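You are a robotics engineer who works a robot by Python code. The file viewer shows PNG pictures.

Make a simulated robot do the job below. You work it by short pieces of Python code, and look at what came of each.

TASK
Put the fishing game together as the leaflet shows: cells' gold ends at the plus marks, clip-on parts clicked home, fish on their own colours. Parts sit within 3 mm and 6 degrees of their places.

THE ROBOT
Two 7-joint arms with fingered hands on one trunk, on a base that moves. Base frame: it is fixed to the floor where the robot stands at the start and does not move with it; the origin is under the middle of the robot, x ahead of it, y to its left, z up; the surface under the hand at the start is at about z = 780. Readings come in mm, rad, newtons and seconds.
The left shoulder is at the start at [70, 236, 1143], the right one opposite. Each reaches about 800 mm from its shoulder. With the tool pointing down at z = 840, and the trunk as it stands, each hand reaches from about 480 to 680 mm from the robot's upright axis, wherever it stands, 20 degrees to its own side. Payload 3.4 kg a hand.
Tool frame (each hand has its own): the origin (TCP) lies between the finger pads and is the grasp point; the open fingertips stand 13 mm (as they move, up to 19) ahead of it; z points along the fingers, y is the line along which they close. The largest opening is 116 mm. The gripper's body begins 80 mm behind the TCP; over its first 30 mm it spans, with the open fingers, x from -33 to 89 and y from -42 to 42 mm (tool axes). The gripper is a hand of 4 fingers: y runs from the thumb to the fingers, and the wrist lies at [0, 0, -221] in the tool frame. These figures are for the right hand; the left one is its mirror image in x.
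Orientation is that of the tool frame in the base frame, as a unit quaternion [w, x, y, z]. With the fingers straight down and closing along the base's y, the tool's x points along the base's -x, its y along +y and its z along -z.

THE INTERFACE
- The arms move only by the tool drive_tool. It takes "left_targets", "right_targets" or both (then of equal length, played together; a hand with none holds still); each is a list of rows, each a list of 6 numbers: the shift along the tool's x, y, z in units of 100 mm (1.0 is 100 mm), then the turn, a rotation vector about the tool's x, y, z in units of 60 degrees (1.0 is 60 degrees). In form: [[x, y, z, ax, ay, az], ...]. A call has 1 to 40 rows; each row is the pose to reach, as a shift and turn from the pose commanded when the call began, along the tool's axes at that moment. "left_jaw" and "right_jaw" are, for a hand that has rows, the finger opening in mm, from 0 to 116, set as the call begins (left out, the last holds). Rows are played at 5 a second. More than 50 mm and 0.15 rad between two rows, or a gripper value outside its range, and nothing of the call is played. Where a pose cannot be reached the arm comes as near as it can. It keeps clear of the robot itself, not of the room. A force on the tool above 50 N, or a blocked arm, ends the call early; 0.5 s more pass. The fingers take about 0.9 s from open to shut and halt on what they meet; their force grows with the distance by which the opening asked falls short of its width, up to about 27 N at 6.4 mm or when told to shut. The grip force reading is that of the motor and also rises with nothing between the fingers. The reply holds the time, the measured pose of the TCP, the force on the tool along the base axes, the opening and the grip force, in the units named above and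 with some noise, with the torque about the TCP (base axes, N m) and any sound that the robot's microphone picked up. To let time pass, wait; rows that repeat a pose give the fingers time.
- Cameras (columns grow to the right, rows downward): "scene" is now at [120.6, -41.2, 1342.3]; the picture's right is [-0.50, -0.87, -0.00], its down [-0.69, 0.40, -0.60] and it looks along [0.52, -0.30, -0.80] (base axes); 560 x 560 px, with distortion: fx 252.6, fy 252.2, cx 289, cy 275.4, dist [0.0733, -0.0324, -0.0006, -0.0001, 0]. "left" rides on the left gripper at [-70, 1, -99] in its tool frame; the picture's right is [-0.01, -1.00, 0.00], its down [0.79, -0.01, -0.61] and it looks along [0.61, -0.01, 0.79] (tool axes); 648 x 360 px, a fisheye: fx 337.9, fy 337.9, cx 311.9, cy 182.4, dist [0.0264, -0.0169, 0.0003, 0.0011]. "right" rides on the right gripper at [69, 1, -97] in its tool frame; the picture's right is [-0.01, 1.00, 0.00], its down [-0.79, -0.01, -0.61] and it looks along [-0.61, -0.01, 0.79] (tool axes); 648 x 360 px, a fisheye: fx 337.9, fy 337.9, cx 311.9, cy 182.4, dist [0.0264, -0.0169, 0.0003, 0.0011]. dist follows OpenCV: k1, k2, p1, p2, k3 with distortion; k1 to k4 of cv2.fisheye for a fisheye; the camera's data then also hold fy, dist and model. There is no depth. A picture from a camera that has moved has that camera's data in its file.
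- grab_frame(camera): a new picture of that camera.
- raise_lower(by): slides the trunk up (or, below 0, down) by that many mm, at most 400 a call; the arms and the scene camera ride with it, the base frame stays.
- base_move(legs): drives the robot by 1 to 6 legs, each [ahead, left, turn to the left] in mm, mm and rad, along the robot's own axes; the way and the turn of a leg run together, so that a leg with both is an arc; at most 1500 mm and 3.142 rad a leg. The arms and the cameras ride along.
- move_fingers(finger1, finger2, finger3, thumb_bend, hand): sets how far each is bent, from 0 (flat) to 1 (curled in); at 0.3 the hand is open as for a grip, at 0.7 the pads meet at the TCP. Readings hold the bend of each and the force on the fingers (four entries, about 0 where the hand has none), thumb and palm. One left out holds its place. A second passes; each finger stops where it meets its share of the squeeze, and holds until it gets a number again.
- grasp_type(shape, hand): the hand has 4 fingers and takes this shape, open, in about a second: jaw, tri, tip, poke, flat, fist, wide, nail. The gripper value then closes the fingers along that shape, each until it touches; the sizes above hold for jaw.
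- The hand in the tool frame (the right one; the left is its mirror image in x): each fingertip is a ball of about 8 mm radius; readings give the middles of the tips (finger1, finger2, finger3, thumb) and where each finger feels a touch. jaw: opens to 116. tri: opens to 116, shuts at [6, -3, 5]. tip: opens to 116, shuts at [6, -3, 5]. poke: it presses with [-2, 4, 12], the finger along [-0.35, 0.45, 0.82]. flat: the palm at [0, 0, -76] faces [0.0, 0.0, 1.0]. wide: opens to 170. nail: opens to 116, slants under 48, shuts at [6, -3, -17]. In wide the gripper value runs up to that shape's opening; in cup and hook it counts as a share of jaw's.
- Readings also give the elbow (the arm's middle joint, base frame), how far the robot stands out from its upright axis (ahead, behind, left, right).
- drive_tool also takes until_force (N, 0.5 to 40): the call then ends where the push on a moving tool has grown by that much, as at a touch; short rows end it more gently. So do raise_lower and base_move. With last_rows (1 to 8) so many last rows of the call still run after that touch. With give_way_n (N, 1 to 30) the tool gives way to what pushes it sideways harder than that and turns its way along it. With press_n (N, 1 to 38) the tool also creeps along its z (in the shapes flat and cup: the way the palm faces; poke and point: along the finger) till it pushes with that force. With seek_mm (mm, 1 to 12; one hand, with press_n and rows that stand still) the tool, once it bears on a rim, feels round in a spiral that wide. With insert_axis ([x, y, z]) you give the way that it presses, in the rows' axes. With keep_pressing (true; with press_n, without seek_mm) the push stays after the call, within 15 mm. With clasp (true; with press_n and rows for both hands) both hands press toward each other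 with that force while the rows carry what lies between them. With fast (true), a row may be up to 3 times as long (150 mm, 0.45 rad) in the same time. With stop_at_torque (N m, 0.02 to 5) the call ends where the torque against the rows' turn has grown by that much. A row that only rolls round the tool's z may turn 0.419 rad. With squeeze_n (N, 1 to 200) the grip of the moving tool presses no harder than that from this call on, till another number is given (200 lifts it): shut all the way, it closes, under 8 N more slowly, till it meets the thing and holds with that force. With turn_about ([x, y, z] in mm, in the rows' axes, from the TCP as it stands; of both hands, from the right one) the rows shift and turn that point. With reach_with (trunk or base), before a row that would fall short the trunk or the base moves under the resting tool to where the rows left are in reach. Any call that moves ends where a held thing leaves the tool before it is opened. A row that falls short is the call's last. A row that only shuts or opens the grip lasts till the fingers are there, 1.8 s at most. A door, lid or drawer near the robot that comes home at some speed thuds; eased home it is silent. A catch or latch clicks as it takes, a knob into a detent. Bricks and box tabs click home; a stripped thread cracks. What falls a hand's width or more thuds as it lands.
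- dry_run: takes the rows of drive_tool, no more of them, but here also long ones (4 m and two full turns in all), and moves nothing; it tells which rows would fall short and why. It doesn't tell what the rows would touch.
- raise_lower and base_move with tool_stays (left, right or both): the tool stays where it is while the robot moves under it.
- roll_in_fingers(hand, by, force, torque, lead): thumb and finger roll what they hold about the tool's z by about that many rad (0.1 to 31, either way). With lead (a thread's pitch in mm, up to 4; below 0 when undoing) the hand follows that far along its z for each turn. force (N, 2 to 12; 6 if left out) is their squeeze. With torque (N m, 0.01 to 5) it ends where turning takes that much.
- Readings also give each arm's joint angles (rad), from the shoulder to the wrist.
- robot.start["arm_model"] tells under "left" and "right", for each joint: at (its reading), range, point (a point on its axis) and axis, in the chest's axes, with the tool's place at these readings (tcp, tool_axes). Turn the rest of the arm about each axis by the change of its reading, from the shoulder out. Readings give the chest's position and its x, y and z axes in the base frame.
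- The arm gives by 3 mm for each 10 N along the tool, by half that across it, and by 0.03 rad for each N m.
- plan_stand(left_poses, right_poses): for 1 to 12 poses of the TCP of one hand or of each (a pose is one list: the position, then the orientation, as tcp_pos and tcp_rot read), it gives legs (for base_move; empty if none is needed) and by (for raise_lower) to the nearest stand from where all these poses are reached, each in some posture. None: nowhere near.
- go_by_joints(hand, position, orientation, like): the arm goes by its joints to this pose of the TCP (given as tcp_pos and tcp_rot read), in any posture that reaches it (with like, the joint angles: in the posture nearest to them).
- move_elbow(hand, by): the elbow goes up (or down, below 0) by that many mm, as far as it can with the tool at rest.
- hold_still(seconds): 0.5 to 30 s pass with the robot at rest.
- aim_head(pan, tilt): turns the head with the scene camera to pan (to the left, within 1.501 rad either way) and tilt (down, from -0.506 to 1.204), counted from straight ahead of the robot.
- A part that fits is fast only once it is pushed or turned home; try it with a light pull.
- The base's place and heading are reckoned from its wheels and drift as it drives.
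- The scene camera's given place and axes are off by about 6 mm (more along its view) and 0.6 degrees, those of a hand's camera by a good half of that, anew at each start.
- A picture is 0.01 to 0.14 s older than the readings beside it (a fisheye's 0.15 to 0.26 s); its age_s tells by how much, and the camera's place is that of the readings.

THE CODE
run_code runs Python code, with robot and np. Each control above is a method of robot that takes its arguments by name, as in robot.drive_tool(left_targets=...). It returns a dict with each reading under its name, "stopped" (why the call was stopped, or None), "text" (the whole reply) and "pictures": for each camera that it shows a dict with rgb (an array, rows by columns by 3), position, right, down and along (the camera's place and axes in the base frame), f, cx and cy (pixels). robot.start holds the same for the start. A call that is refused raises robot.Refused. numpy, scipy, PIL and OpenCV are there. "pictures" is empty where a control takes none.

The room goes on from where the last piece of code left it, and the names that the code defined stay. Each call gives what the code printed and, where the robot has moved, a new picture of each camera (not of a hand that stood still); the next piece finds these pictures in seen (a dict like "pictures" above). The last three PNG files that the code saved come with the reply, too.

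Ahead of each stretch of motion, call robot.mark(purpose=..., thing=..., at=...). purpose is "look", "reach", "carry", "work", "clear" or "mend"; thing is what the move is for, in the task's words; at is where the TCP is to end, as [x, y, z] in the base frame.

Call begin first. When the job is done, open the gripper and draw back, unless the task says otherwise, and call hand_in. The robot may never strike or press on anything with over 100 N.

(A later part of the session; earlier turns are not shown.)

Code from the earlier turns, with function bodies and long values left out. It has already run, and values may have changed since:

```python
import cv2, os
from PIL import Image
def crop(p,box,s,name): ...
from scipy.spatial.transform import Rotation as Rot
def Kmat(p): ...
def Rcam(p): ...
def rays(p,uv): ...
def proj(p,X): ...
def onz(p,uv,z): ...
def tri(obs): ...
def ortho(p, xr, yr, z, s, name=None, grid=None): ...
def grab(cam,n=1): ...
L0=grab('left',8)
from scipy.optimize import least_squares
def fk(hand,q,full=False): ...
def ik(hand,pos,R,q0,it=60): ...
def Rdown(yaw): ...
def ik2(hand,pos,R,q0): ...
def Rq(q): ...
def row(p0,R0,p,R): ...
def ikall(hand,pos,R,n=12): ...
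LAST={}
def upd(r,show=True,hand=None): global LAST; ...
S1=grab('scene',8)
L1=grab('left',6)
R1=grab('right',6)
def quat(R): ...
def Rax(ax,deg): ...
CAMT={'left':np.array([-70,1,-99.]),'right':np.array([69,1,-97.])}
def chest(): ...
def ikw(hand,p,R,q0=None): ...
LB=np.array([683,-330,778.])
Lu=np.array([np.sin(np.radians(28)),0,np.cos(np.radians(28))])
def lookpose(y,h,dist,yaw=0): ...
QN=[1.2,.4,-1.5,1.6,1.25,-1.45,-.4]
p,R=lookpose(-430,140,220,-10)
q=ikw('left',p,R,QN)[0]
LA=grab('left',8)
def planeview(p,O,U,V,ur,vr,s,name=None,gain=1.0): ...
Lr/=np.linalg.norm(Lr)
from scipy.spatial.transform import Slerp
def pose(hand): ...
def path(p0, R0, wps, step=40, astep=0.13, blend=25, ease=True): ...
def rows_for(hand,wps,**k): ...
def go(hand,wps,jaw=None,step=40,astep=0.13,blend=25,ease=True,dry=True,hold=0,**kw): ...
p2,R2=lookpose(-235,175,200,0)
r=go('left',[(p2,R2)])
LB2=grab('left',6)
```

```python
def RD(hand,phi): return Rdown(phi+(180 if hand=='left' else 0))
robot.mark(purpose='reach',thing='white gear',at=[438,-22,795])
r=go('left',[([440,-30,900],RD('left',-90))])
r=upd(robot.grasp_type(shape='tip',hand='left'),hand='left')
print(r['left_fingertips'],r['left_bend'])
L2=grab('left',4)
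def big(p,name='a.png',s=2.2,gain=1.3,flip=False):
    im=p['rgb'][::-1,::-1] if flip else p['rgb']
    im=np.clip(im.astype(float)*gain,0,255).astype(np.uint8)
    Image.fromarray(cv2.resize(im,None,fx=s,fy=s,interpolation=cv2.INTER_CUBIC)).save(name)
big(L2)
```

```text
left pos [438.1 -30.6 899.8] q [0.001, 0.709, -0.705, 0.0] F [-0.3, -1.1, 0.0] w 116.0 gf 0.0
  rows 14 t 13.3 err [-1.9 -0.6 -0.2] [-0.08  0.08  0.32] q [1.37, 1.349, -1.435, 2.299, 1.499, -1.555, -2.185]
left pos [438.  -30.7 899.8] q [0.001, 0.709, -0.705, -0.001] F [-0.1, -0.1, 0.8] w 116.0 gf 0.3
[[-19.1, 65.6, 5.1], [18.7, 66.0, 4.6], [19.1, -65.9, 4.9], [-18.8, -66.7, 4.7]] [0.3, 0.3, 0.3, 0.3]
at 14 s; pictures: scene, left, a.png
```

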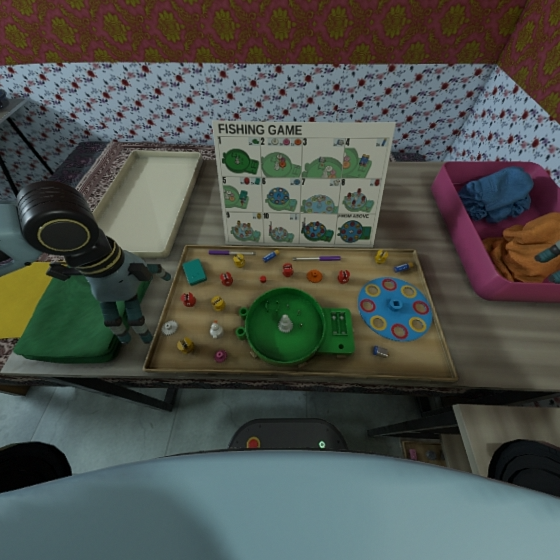

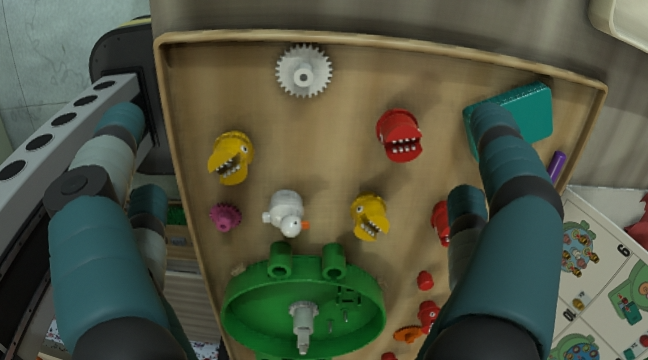

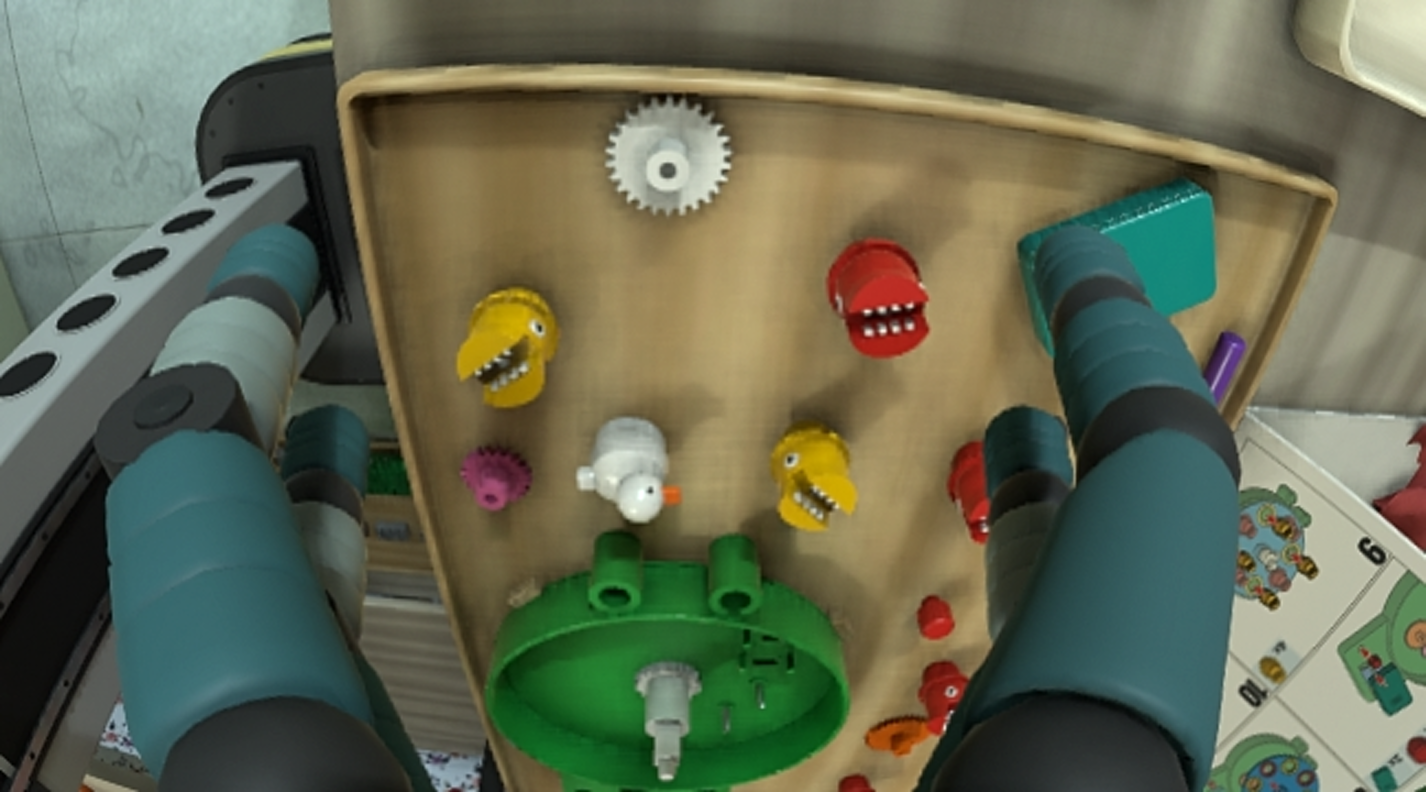

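```python
def zoom(p,c,half,s,gain=1.3,pts=None,curves=None,tick=10):
    hx,hy=(half,half) if np.isscalar(half) else half
    x0,y0=int(round(c[0]-hx)),int(round(c[1]-hy))
    W,H=int(2*hx*s),int(2*hy*s)
    M=np.array([[1/s,0,x0],[0,1/s,y0]],float)
    im=cv2.warpAffine(np.ascontiguousarray(p['rgb']),M,(W,H),flags=cv2.INTER_CUBIC|cv2.WARP_INVERSE_MAP)
    im=np.clip(im.astype(float)*gain,0,255).astype(np.uint8)
    for x in range(-(-x0//tick)*tick,int(x0+2*hx),tick):
        X=int(round((x-x0)*s)); cv2.line(im,(X,0),(X,6),(255,255,0),1); cv2.putText(im,str(x),(X-12,18),0,0.38,(255,255,0),1)
    for y in range(-(-y0//tick)*tick,int(y0+2*hy),tick):
        Y=int(round((y-y0)*s)); cv2.line(im,(0,Y),(6,Y),(255,255,0),1); cv2.putText(im,str(y),(8,Y+4),0,0.38,(255,255,0),1)
    if pts is not None:
        for u in proj(p,pts): cv2.drawMarker(im,(int(round((u[0]-x0)*s)),int(round((u[1]-y0)*s))),(255,0,255),cv2.MARKER_CROSS,9,1)
    for cu in curves or []:
        u=(proj(p,cu)-[x0,y0])*s; cv2.polylines(im,[np.round(u*16).astype(np.int32)],False,(255,0,255),1,cv2.LINE_AA,4)
    return im
def sheet(ims,name='a.png',cols=3):
    H=max(i.shape[0] for i in ims); W=max(i.shape[1] for i in ims); rows=-(-len(ims)//cols)
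    out=np.zeros((H*rows,W*min(cols,len(ims)),3),np.uint8)
    for k,i in enumerate(ims): out[k//cols*H:k//cols*H+i.shape[0],k%cols*W:k%cols*W+i.shape[1]]=i
    Image.fromarray(out).save(name)
def circ(c,r,n=48,R=None):
    a=np.linspace(0,2*np.pi,n); d=np.c_[np.cos(a),np.sin(a),0*a]*r
    return np.array(c,float)+(d if R is None else d@R.T)
sheet([zoom(L2,(304,75),30,8),zoom(L1,(72,77),20,12),zoom(L0,(268,12),20,12),zoom(L2,(320,325),40,6,1.6),zoom(L1,(245,45),40,6),zoom(L2,(305,265),48,5)])
```

```text
at 14 s; pictures: a.png
```

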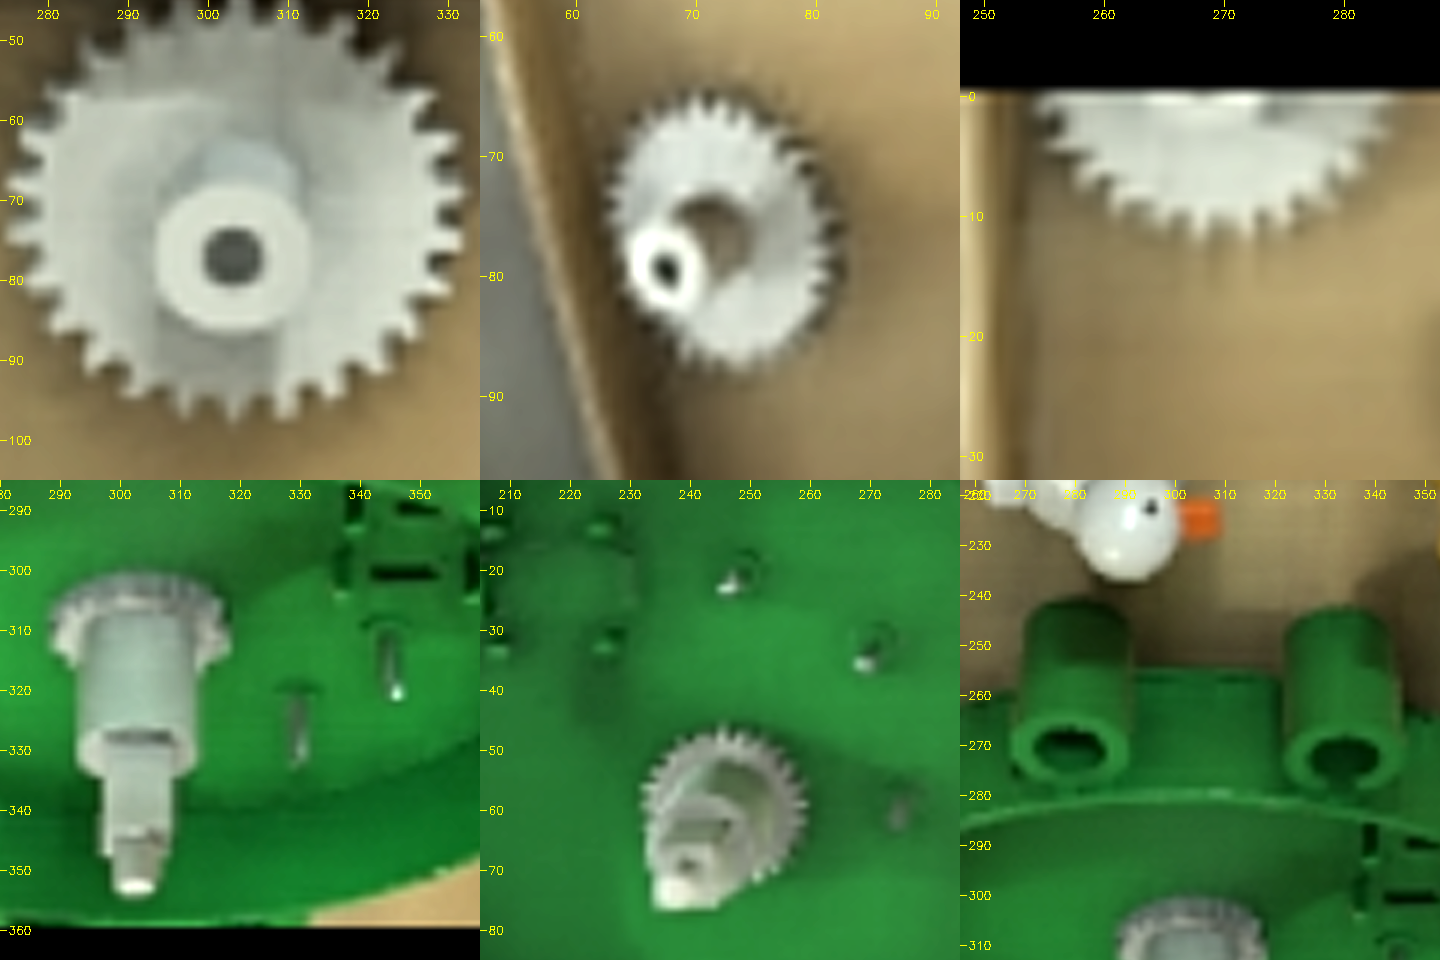

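```python
print('hub',tri([(L2,(303.0,77.1)),(L1,(67.6,79.4))]))
print('pinW',tri([(L2,(346.2,320.7)),(L1,(246.2,22.8))]))
print('pinP',tri([(L2,(330,332)),(L1,(268.8,35.3))]))
print('spindle',tri([(L2,(302.5,352.5)),(L1,(237.5,73.5))]))
sheet([zoom(L1,(164,65),32,8),zoom(L1,(140,95),32,8),zoom(L2,(255,215),64,4),zoom(L2,(160,45),16,16),zoom(L1,(76,130),16,16),zoom(S1,(190,345),48,5.33)])
```

```text
hub (array([433.95, -27.35, 805.92]), [2.15, 2.15])
pinW (array([ 481.57, -297.93,  808.5 ]), [2.05, 2.05])
pinP (array([ 465.28, -323.29,  809.4 ]), [2.57, 2.57])
spindle (array([ 433.59, -292.13,  850.22]), [2.17, 2.17])
at 14 s; pictures: a.png
```

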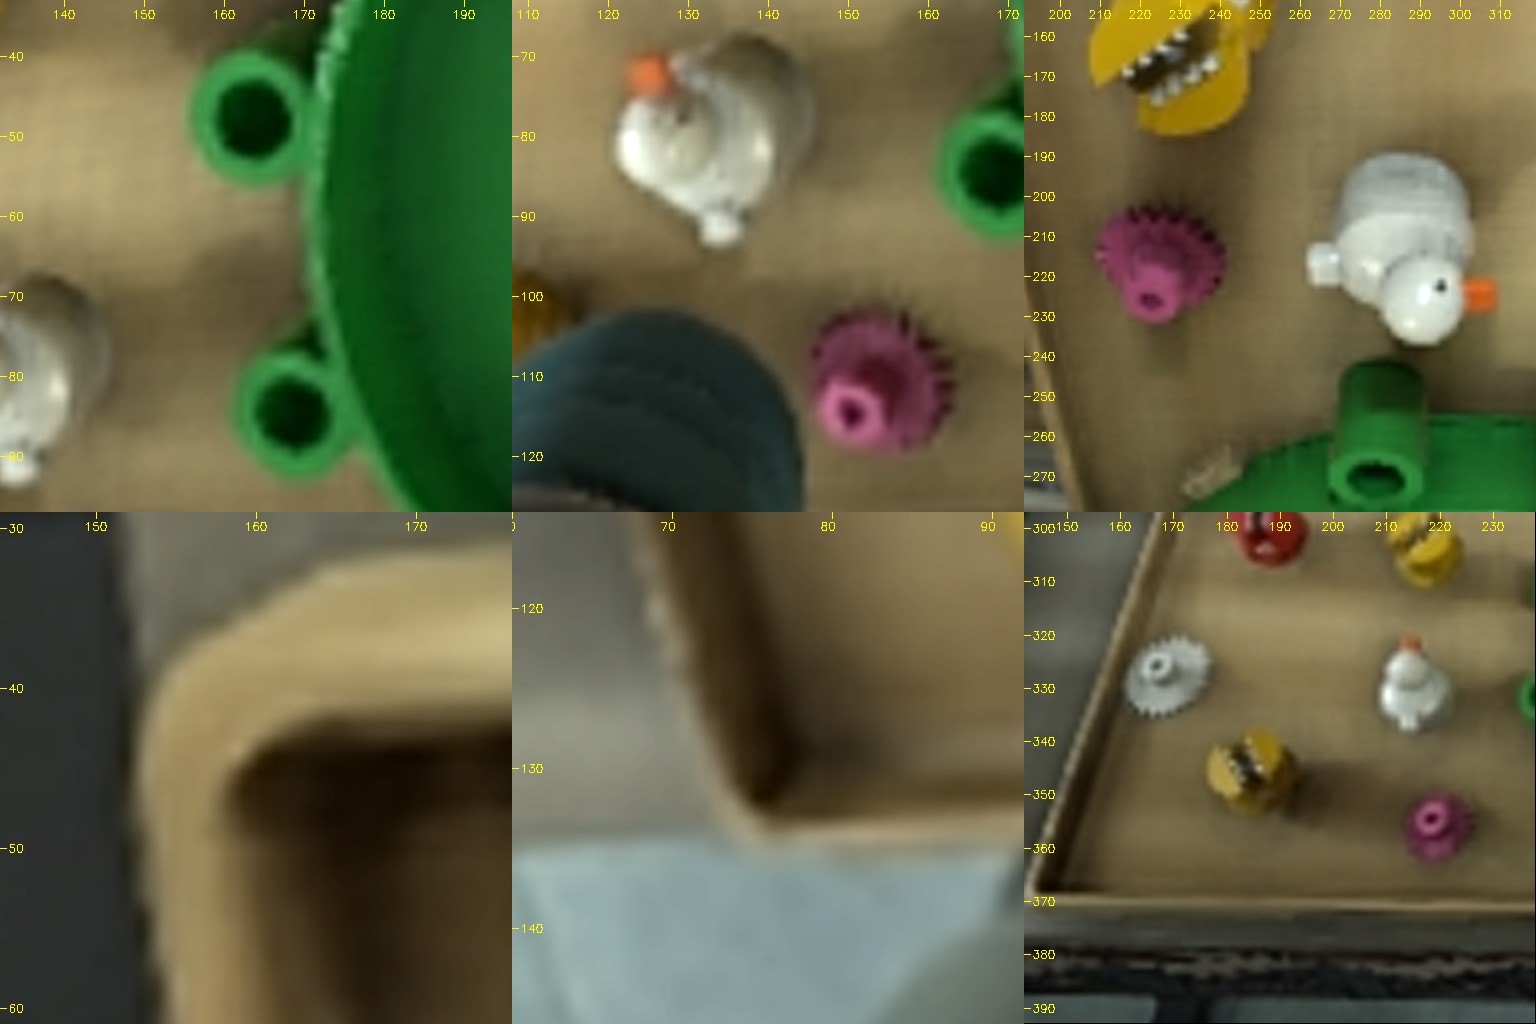

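```python
r=go('left',[([435,-28,852],RD('left',-90))],jaw=30,hold=2)
print(r['left_fingertips'],r['left_bend'])
L3=grab('left',4); L3['st']=r
big(L3)
S2=grab('scene',4); crop(S2,(60,200,260,400),5,'b.png')
```

```text
left pos [436.2 -27.2 851.3] q [0.001, -0.706, 0.708, 0.0] F [0.0, -0.5, -0.4] w 28.9 gf 0.1
  rows 5 t 16.6 err [ 1.2  0.8 -0.7] [ 0.08 -0.08 -0.16] q [1.3, 1.344, -1.546, 2.279, 1.365, -1.429, -2.19]
[[-18.7, 23.1, 5.2], [19.5, 23.3, 5.2], [19.2, -23.0, 5.5], [-19.1, -23.0, 4.4]] [0.6, 0.6, 0.6, 0.6]
at 17 s; pictures: scene, left, a.png, b.png
```

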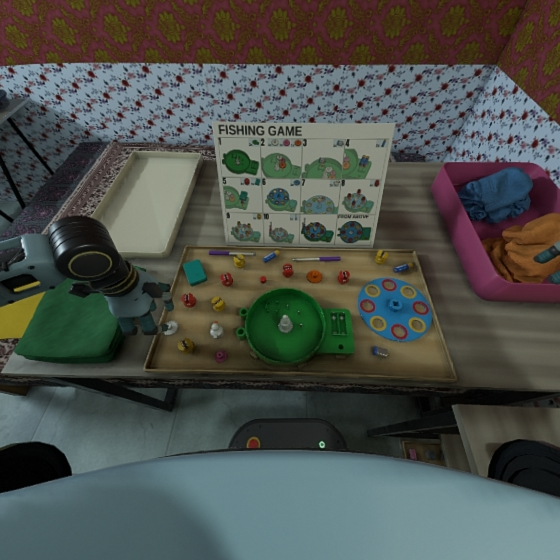

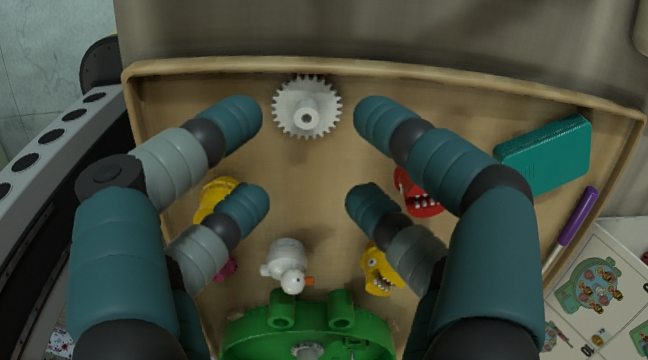

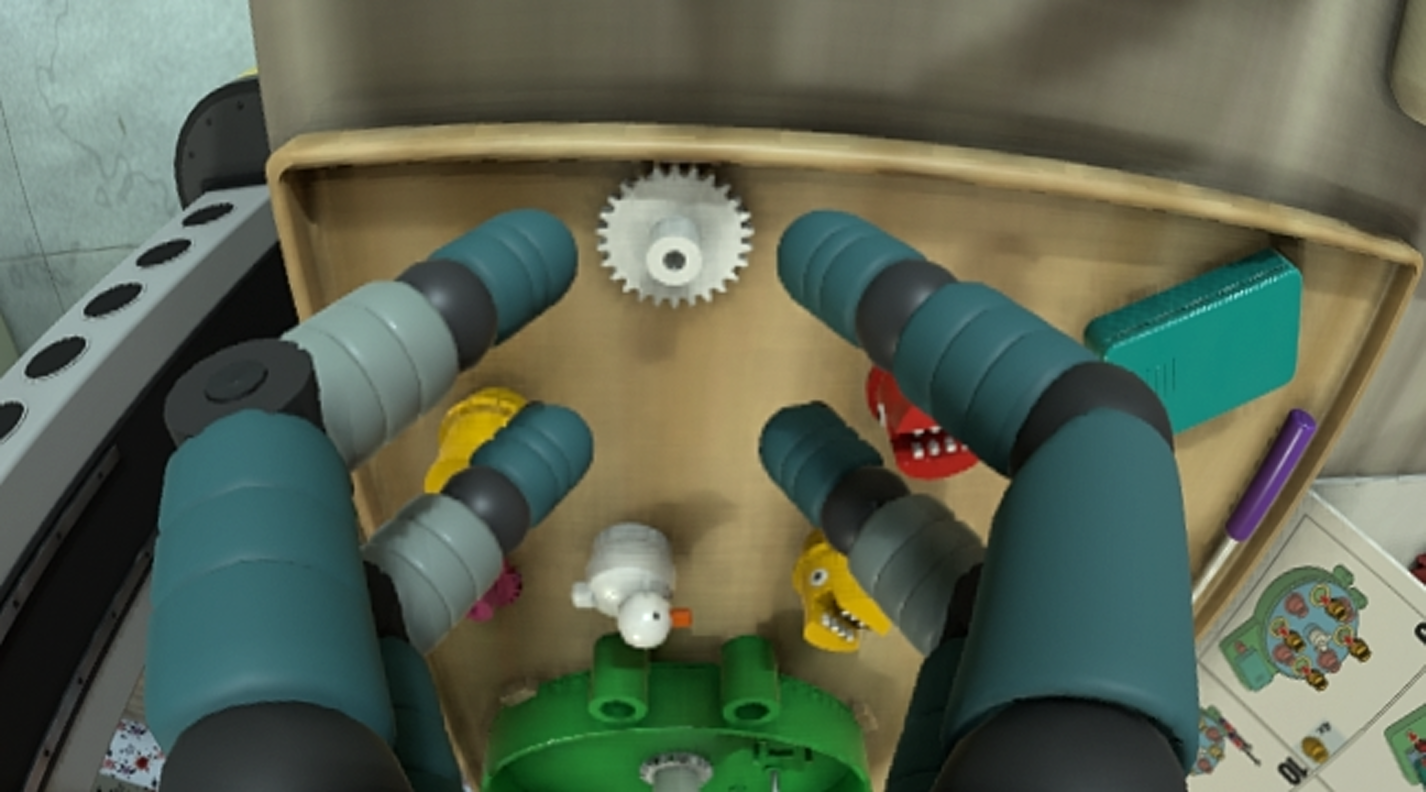

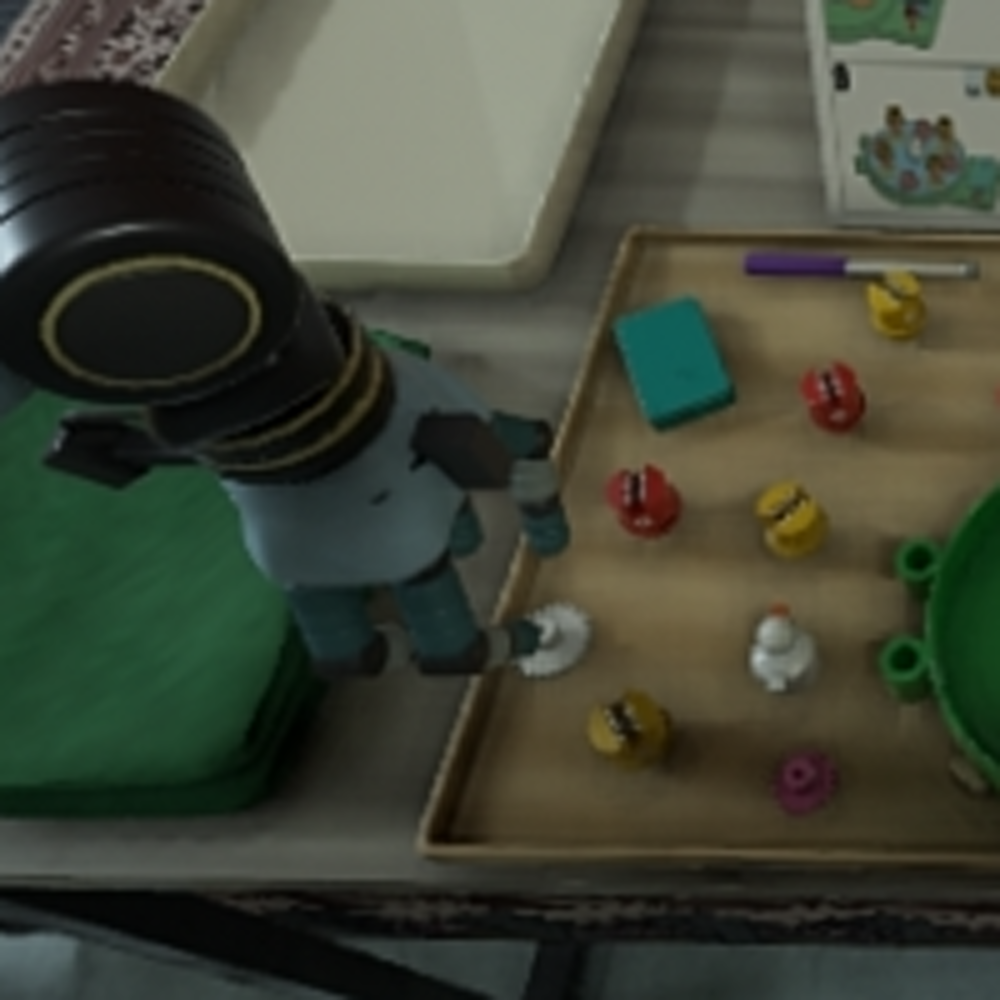

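```python
print(r['left_shape'])
pT,RT=pose('left')
def toolplane(p,pT,RT,x,s=5,yr=(-90,90),zr=(-90,30)):
    im=planeview(p,pT+RT[:,0]*x,RT[:,1],-RT[:,2],yr,(-zr[1],-zr[0]),s,None,1.5)
    for y in range(-80,81,10):
        for z in range(-80,30,10):
            c=(int((y-yr[0])*s),int((z-zr[0])*s)); cv2.drawMarker(im,c,(255,255,0),cv2.MARKER_CROSS,5,1)
            if z==-80: cv2.putText(im,str(y),(c[0]-10,12),0,0.38,(255,255,0),1)
            if y==-80: cv2.putText(im,str(z),(2,c[1]+4),0,0.38,(255,255,0),1)
    return im
RT2=Rq([0.001, 0.709, -0.705, -0.001]); pT2=np.array([438.,-30.7,899.8])
sheet([toolplane(L3,pT,RT,-19,4.2),toolplane(L3,pT,RT,19,4.2),toolplane(L2,pT2,RT2,-19,4.2),toolplane(L2,pT2,RT2,19,4.2)],'a.png',2)
sheet([zoom(L3,(306,110),40,6),zoom(L3,(312,320),48,5),zoom(L3,(290,270),30,8),zoom(L2,(290,220),30,8),zoom(L3,(130,75),30,8),zoom(L2,(160,45),30,8)],'b.png')
print(RT.T@(L3['position']-pT),RT.T@Rcam(L3))
```

```text
tip
[-70.04   1.06 -99.  ] [[-0.01  0.79  0.61]
 [-1.   -0.01 -0.01]
 [ 0.   -0.61  0.79]]
at 17 s; pictures: a.png, b.png
```

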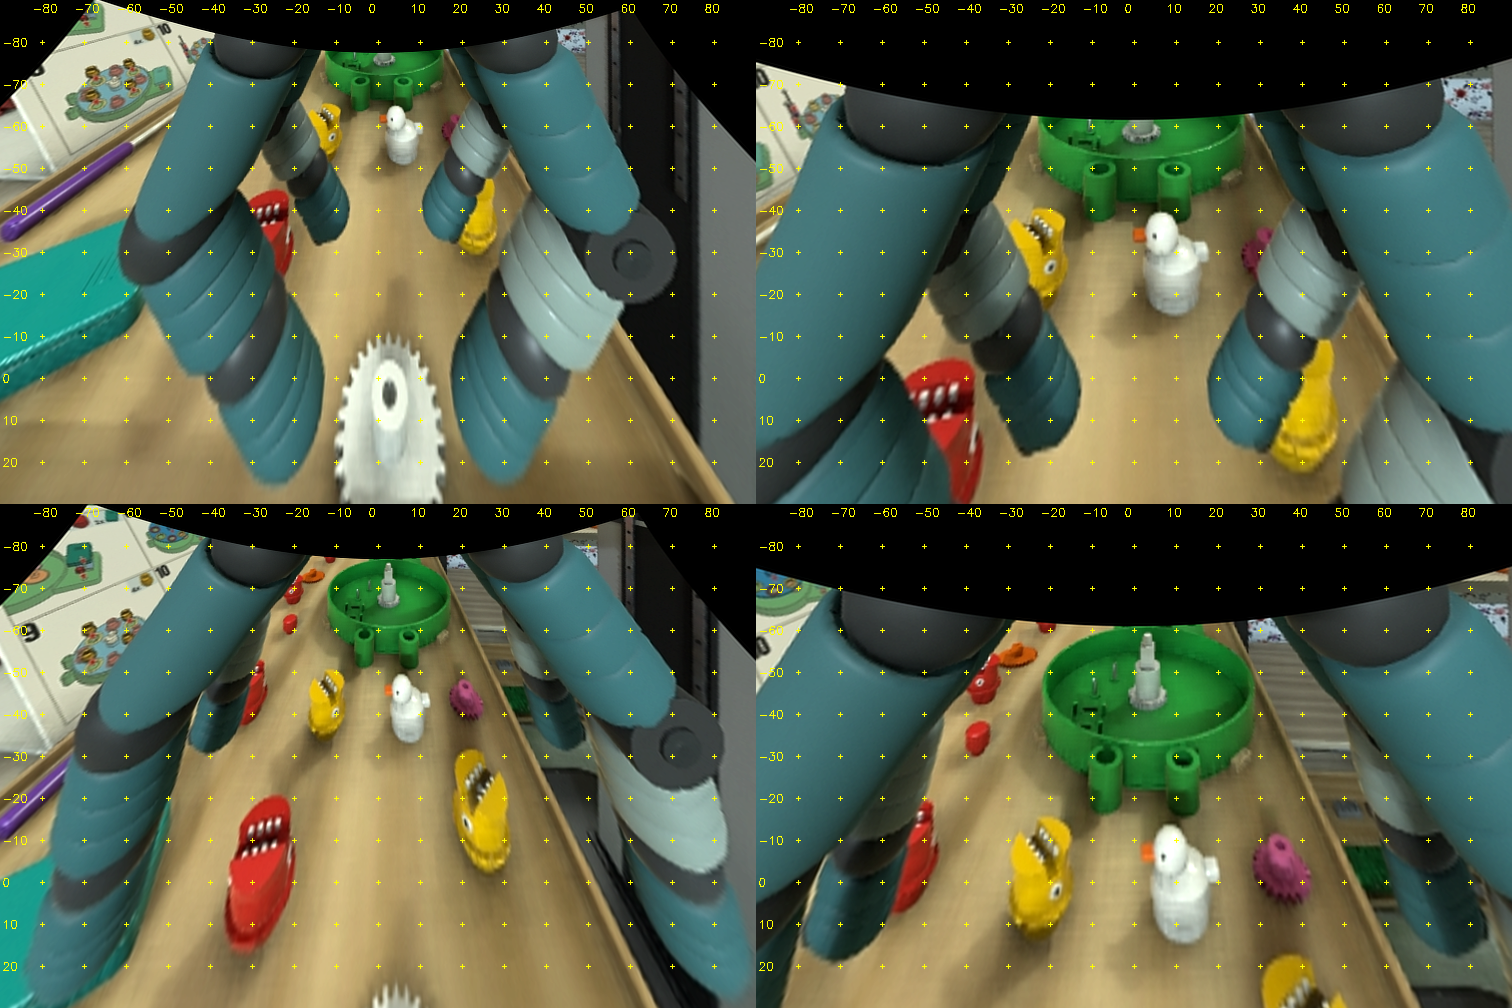

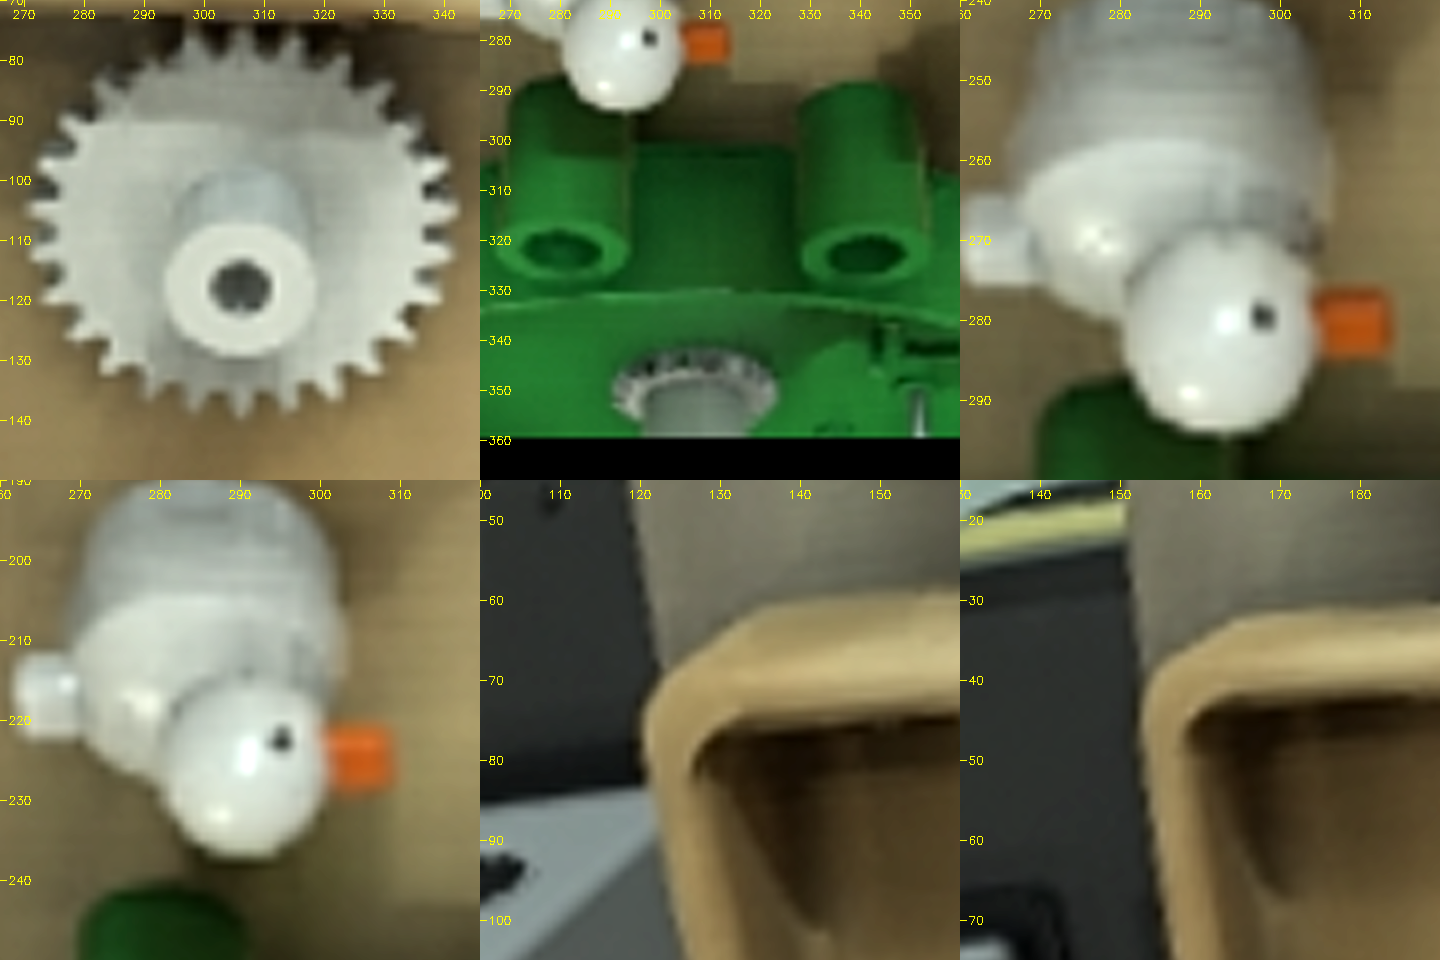

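```python
tips=np.array(r['left_fingertips'])
print(proj(L3,pT+tips@RT.T))
def ballcurve(p,c,rad):
    d=c-p['position']; D=np.linalg.norm(d); d/=D; a=np.cross(d,[0.3,0.5,0.8]); a/=np.linalg.norm(a); b=np.cross(d,a)
    t=np.linspace(0,2*np.pi,60); k=rad/np.sqrt(1-(rad/D)**2)
    return c+k*(np.cos(t)[:,None]*a+np.sin(t)[:,None]*b)
W=pT+tips@RT.T
sheet([zoom(L3,proj(L3,w)[0],36,7,1.8,curves=[ballcurve(L3,w,8)]) for w in W],'a.png',2)
```

```text
[[246.87 116.94]
 [255.74 201.42]
 [368.69 201.27]
 [380.84 118.21]]
at 17 s; pictures: a.png
```

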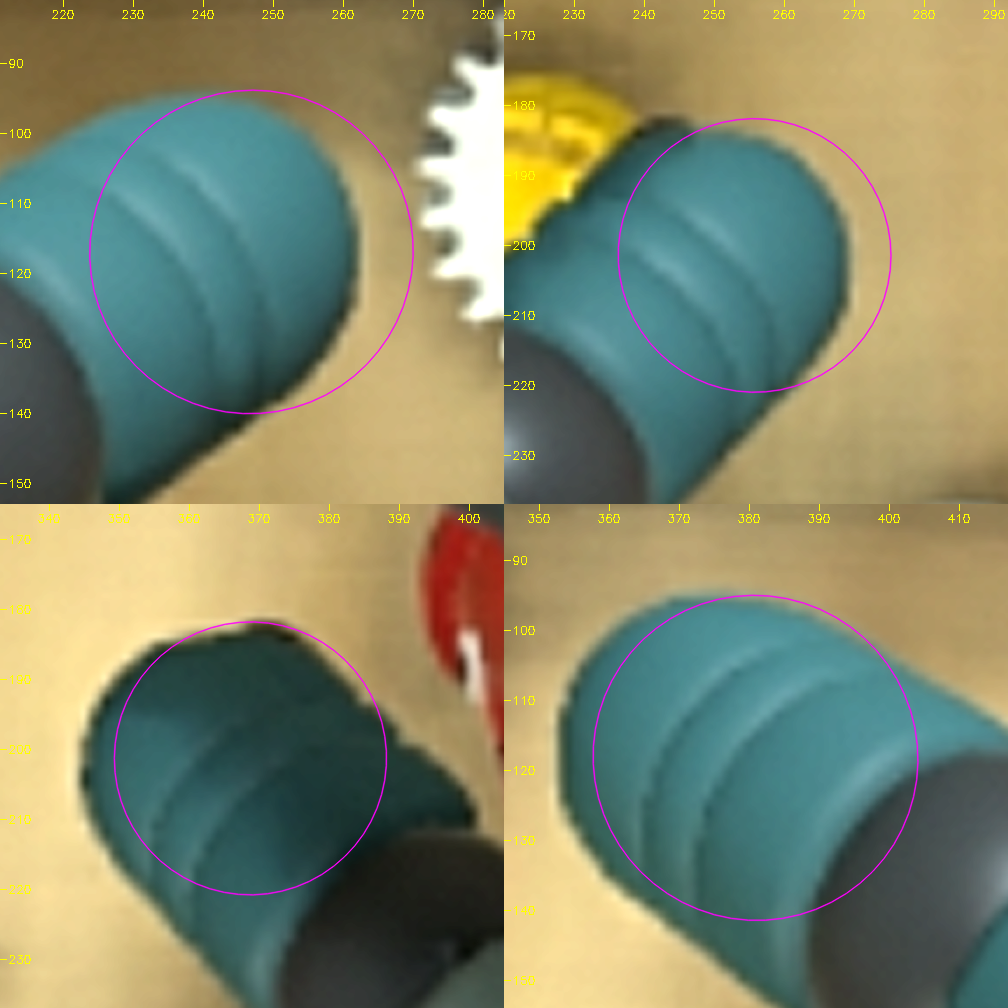

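```python
FR={'L1':('left',L1),'L2':('left',L2),'L3':('left',L3),'LA':('left',LA),'LB2':('left',LB2),'S1':('scene',S1),'R1':('right',R1)}
OBS=[]  # frame, landmark, uv, sigma
def ob(f,sig=0.4,**k):
    global OBS
    for n,uv in k.items():
        OBS=[o for o in OBS if not(o[0]==f and o[1]==n)]; OBS.append((f,n,np.array(uv,float),sig))
ob('L1',hubW=(67.6,79.4),pinW=(246.2,22.8),pinP=(268.8,35.3),spin=(237.5,73.5),HF=(163.5,47.75),HN=(169,84.4),hubP=(150.4,114.6))
ob('L2',hubW=(303,77.1),pinW=(346.2,320.7),pinP=(330,332),spin=(302.5,352.5),HF=(333.6,272.4),HN=(278.8,270.6),hubP=(222.75,226),eye=(295.1,222.5))
ob('L3',hubW=(306.2,117.8),HN=(280.4,322),HF=(341.4,322.8),eye=(297.9,279.6))
ob('S1',hubW=(167,325.9),hubP=(218.4,354.6))
# fingertip observations: frame, world point by the readings, pixel
TIPOBS=[]
for sx,uv in ((-19,((239.3+375.7)/2,117.3)),(19,((250.0+364.0)/2,202.0))):
    TIPOBS.append(('L3',pT+RT@np.array([sx,0.1,5.1]),np.array(uv),0.7))
CAL={c:np.zeros(6) for c in ('left','right','scene')}; FD={}; LM={}
def corr(p,c,d=None):
    q=dict(p); R=Rcam(p); pos=p['position']+R@c[:3]; R=R@Rot.from_rotvec(c[3:]).as_matrix()
    if d is not None: pos=pos+d[:3]; R=Rot.from_rotvec(d[3:]).as_matrix()@R
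    q['position']=pos; q['right'],q['down'],q['along']=R.T; return q
def C(f,usefd=True):
    cam,p=FR[f]; return corr(p,CAL[cam],FD.get(f) if usefd else None)
def sift_pairs(fa,fb,maxn=25,tol=4.0):
    s=cv2.SIFT_create(contrastThreshold=0.02); out=[]
    g=[cv2.resize(cv2.cvtColor(FR[f][1]['rgb'],cv2.COLOR_RGB2GRAY),None,fx=2,fy=2,interpolation=cv2.INTER_CUBIC) for f in (fa,fb)]
    (ka,da),(kb,db)=[s.detectAndCompute(x,None) for x in g]
    for m,n in cv2.BFMatcher().knnMatch(da,db,k=2):
        if m.distance<0.7*n.distance:
            ua=(np.array(ka[m.queryIdx].pt)+0.5)/2-0.5-0.125; ub=(np.array(kb[m.trainIdx].pt)+0.5)/2-0.5-0.125
            if np.linalg.norm(ua-ub)<2: continue
            X,e=tri([(C(fa),ua),(C(fb),ub)])
            if max(e)<tol and 760<X[2]<1100 and all(np.linalg.norm(ua-o[1])>4 for o in out): out.append((m.distance/n.distance,ua,ub,X,e))
    out.sort(key=lambda o:o[0]); return out[:maxn]
EXTRA=[]
def BA(verbose=True):
    global CAL,FD,LM
    cnt={}
    for o in OBS: cnt.setdefault(o[1],[]).append(o)
    names=[n for n in cnt if len(cnt[n])>=2]; frs=sorted({o[0] for n in names for o in cnt[n]}|{t[0] for t in TIPOBS}); cams=list(CAL)
    X0=[LM[n] if n in LM else tri([(C(o[0]),o[2]) for o in cnt[n]])[0] for n in names]
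    x0=np.r_[np.ravel([CAL[c] for c in cams]),np.ravel([FD.get(f,np.zeros(6)) for f in frs]),np.ravel(X0)]
    byf={f:[(names.index(o[1]),o[2],o[3]) for o in OBS if o[0]==f and o[1] in names] for f in frs}
    byf={f:(np.array([a[0] for a in v],int),np.array([a[1] for a in v]).reshape(-1,2),np.array([a[2] for a in v])) for f,v in byf.items()}
    def un(x): return dict(zip(cams,x[:18].reshape(3,6))),dict(zip(frs,x[18:18+6*len(frs)].reshape(-1,6))),x[18+6*len(frs):].reshape(-1,3)
    def res(x):
        cal,fd,X=un(x); R=[]
        for f in frs:
            i,uv,sg=byf[f]
            if len(i): R.append(((proj(corr(FR[f][1],cal[FR[f][0]],fd[f]),X[i])-uv)/sg[:,None]).ravel())
        for f,w,uv,sg in TIPOBS: R.append((proj(corr(FR[f][1],cal[FR[f][0]]),w)[0]-uv)/sg)
        for c in cams: R.append(cal[c]/(np.array([2.5,2.5,3,.005,.005,.005])*(2 if c=='scene' else 1)))
        for f in frs: R.append(fd[f]/np.array([.5,.5,.5,.002,.002,.002]))
        D=dict(zip(names,X))
        for e in EXTRA: R.append(np.atleast_1d(e(D)))
        return np.concatenate(R)
    s=least_squares(res,x0,loss='soft_l1',f_scale=2.0,x_scale='jac',max_nfev=40)
    CAL,fd,X=un(s.x); FD.update(fd); LM.update(dict(zip(names,X)))
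    if verbose:
        print('cost',round(s.cost,1),'n',len(s.fun))
        for c in cams: print(c,CAL[c][:3],np.degrees(CAL[c][3:]))
        for f in frs:
            i,uv,sg=byf[f]
            if len(i):
                e=np.linalg.norm(proj(C(f),X[i])-uv,axis=1); print(f,len(i),'rms %.2f'%np.sqrt((e**2).mean()),'worst',names[i[e.argmax()]],'%.2f'%e.max(),FD[f][:3],np.degrees(FD[f][3:]))
        for n in names:
            if not n.startswith('_'): print(n,LM[n],len(cnt[n]))
def addsift(fa,fb,maxn=20,tol=3.0):
    m=sift_pairs(fa,fb,maxn,tol); print(fa,fb,len(m))
    for k,o in enumerate(m):
        n='_%s%s%d'%(fa,fb,k); ob(fa,0.6,**{n:o[1]}); ob(fb,0.6,**{n:o[2]})
addsift('LA','LB2'); addsift('L2','L3')
BA()
```

```text
LA LB2 20
L2 L3 20
cost 13.3 n 260
left [ 1.83 -0.76  0.86] [-0.16  0.12  0.2 ]
right [ 0.  0. -0.] [ 0. -0. -0.]
scene [ 3.99 -2.24 -3.25] [ 0.34  0.1  -0.03]
L1 7 rms 0.21 worst pinW 0.28 [-0.2   0.04  0.08] [ 0.    0.07 -0.03]
L2 28 rms 0.18 worst _L2L312 0.58 [ 0.44 -0.39 -0.05] [-0.04 -0.07  0.05]
L3 24 rms 0.16 worst _L2L312 0.51 [-0.21  0.38 -0.06] [0.07 0.04 0.04]
LA 20 rms 0.25 worst _LALB26 0.54 [ 0.42 -0.1   0.21] [ 0.04 -0.09 -0.09]
LB2 20 rms 0.25 worst _LALB217 0.51 [-0.42  0.1  -0.21] [-0.01  0.1   0.02]
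S1 2 rms 0.26 worst hubP 0.27 [ 0.01 -0.04  0.03] [-0.   -0.01 -0.  ]
hubW [435.02 -29.49 803.  ] 4
pinW [ 482.54 -300.77  808.24] 2
pinP [ 466.21 -326.13  809.29] 2
spin [ 434.52 -295.02  849.93] 2
HF [ 462.06 -199.02  815.69] 3
HN [ 413.88 -197.48  815.63] 3
hubP [ 368.56 -154.64  804.14] 3
eye [ 429.46 -133.34  820.09] 2
at 17 s; pictures: none, as the robot has not moved
```

```python
h=LM['hubW']
cw=[circ(h,6),circ(h,2.5),circ([h[0],h[1],789],6),circ([h[0],h[1],789],18.8)]
c0=np.array([434.5,-295.])
pc=[circ([*c0,821],91,100),circ([*c0,821],88,100),circ([*c0,789],88,100),circ([*c0,783],91,100)]
sheet([zoom(C('L3'),(306,110),(45,40),6,curves=cw),zoom(C('L1'),(72,77),(22.5,20),12,curves=cw),zoom(C('L2'),(303,72),(33.75,30),8,curves=cw)],'a.png')
sheet([zoom(C('L2'),(303,305),(95,56),7,1.6,curves=pc),zoom(C('L1'),(245,65),(95,70),7,1.6,curves=pc)],'b.png',1)
```

```text
at 17 s; pictures: a.png, b.png
```

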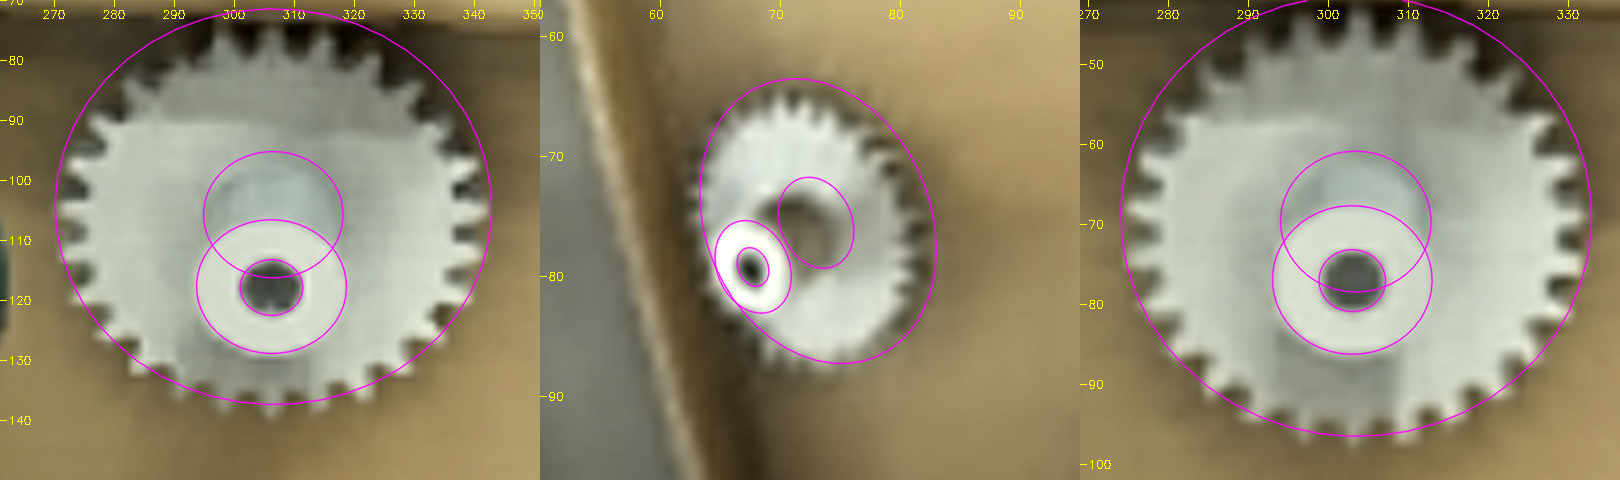

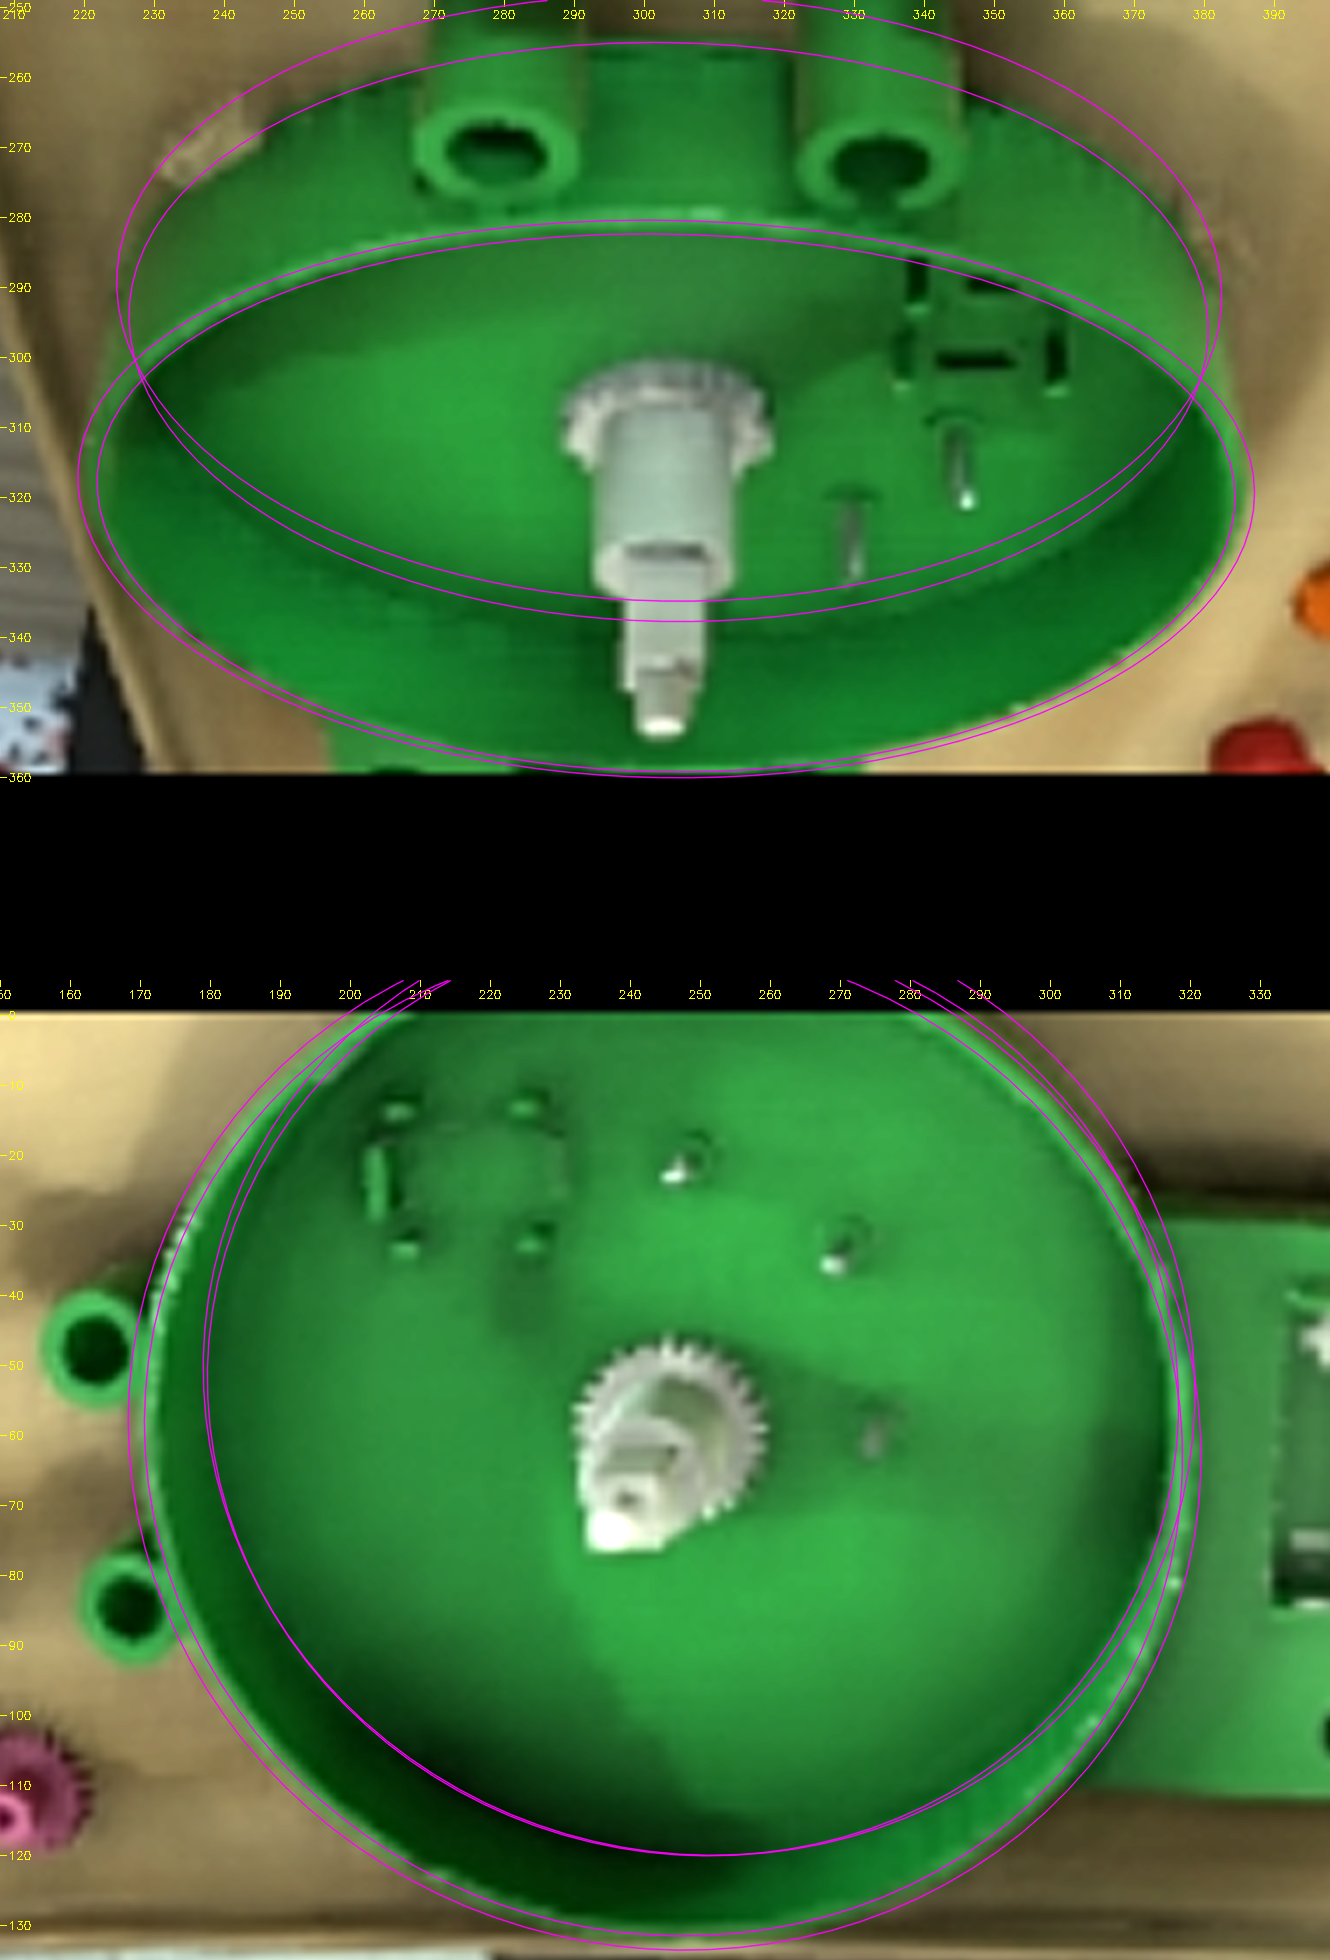

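```python
sheet([zoom(S1,(262,318),(32,32),8,1.6),zoom(S1,(325,325),(32,32),8,1.6),zoom(S1,(394,308),(40,40),6.4,1.6),
       zoom(L1,(345,75),(40,40),6.4,1.4),zoom(L1,(455,45),(64,64),4,1.3),zoom(R1,(478,80),(72,72),3.55,1.5)],'a.png')
sheet([zoom(R1,(600,70),(48,64),6,1.8),zoom(S1,(295,270),(48,64),6,1.6),zoom(R1,(595,160),(48,64),6,1.8)],'b.png')
```

```text
at 17 s; pictures: a.png, b.png
```

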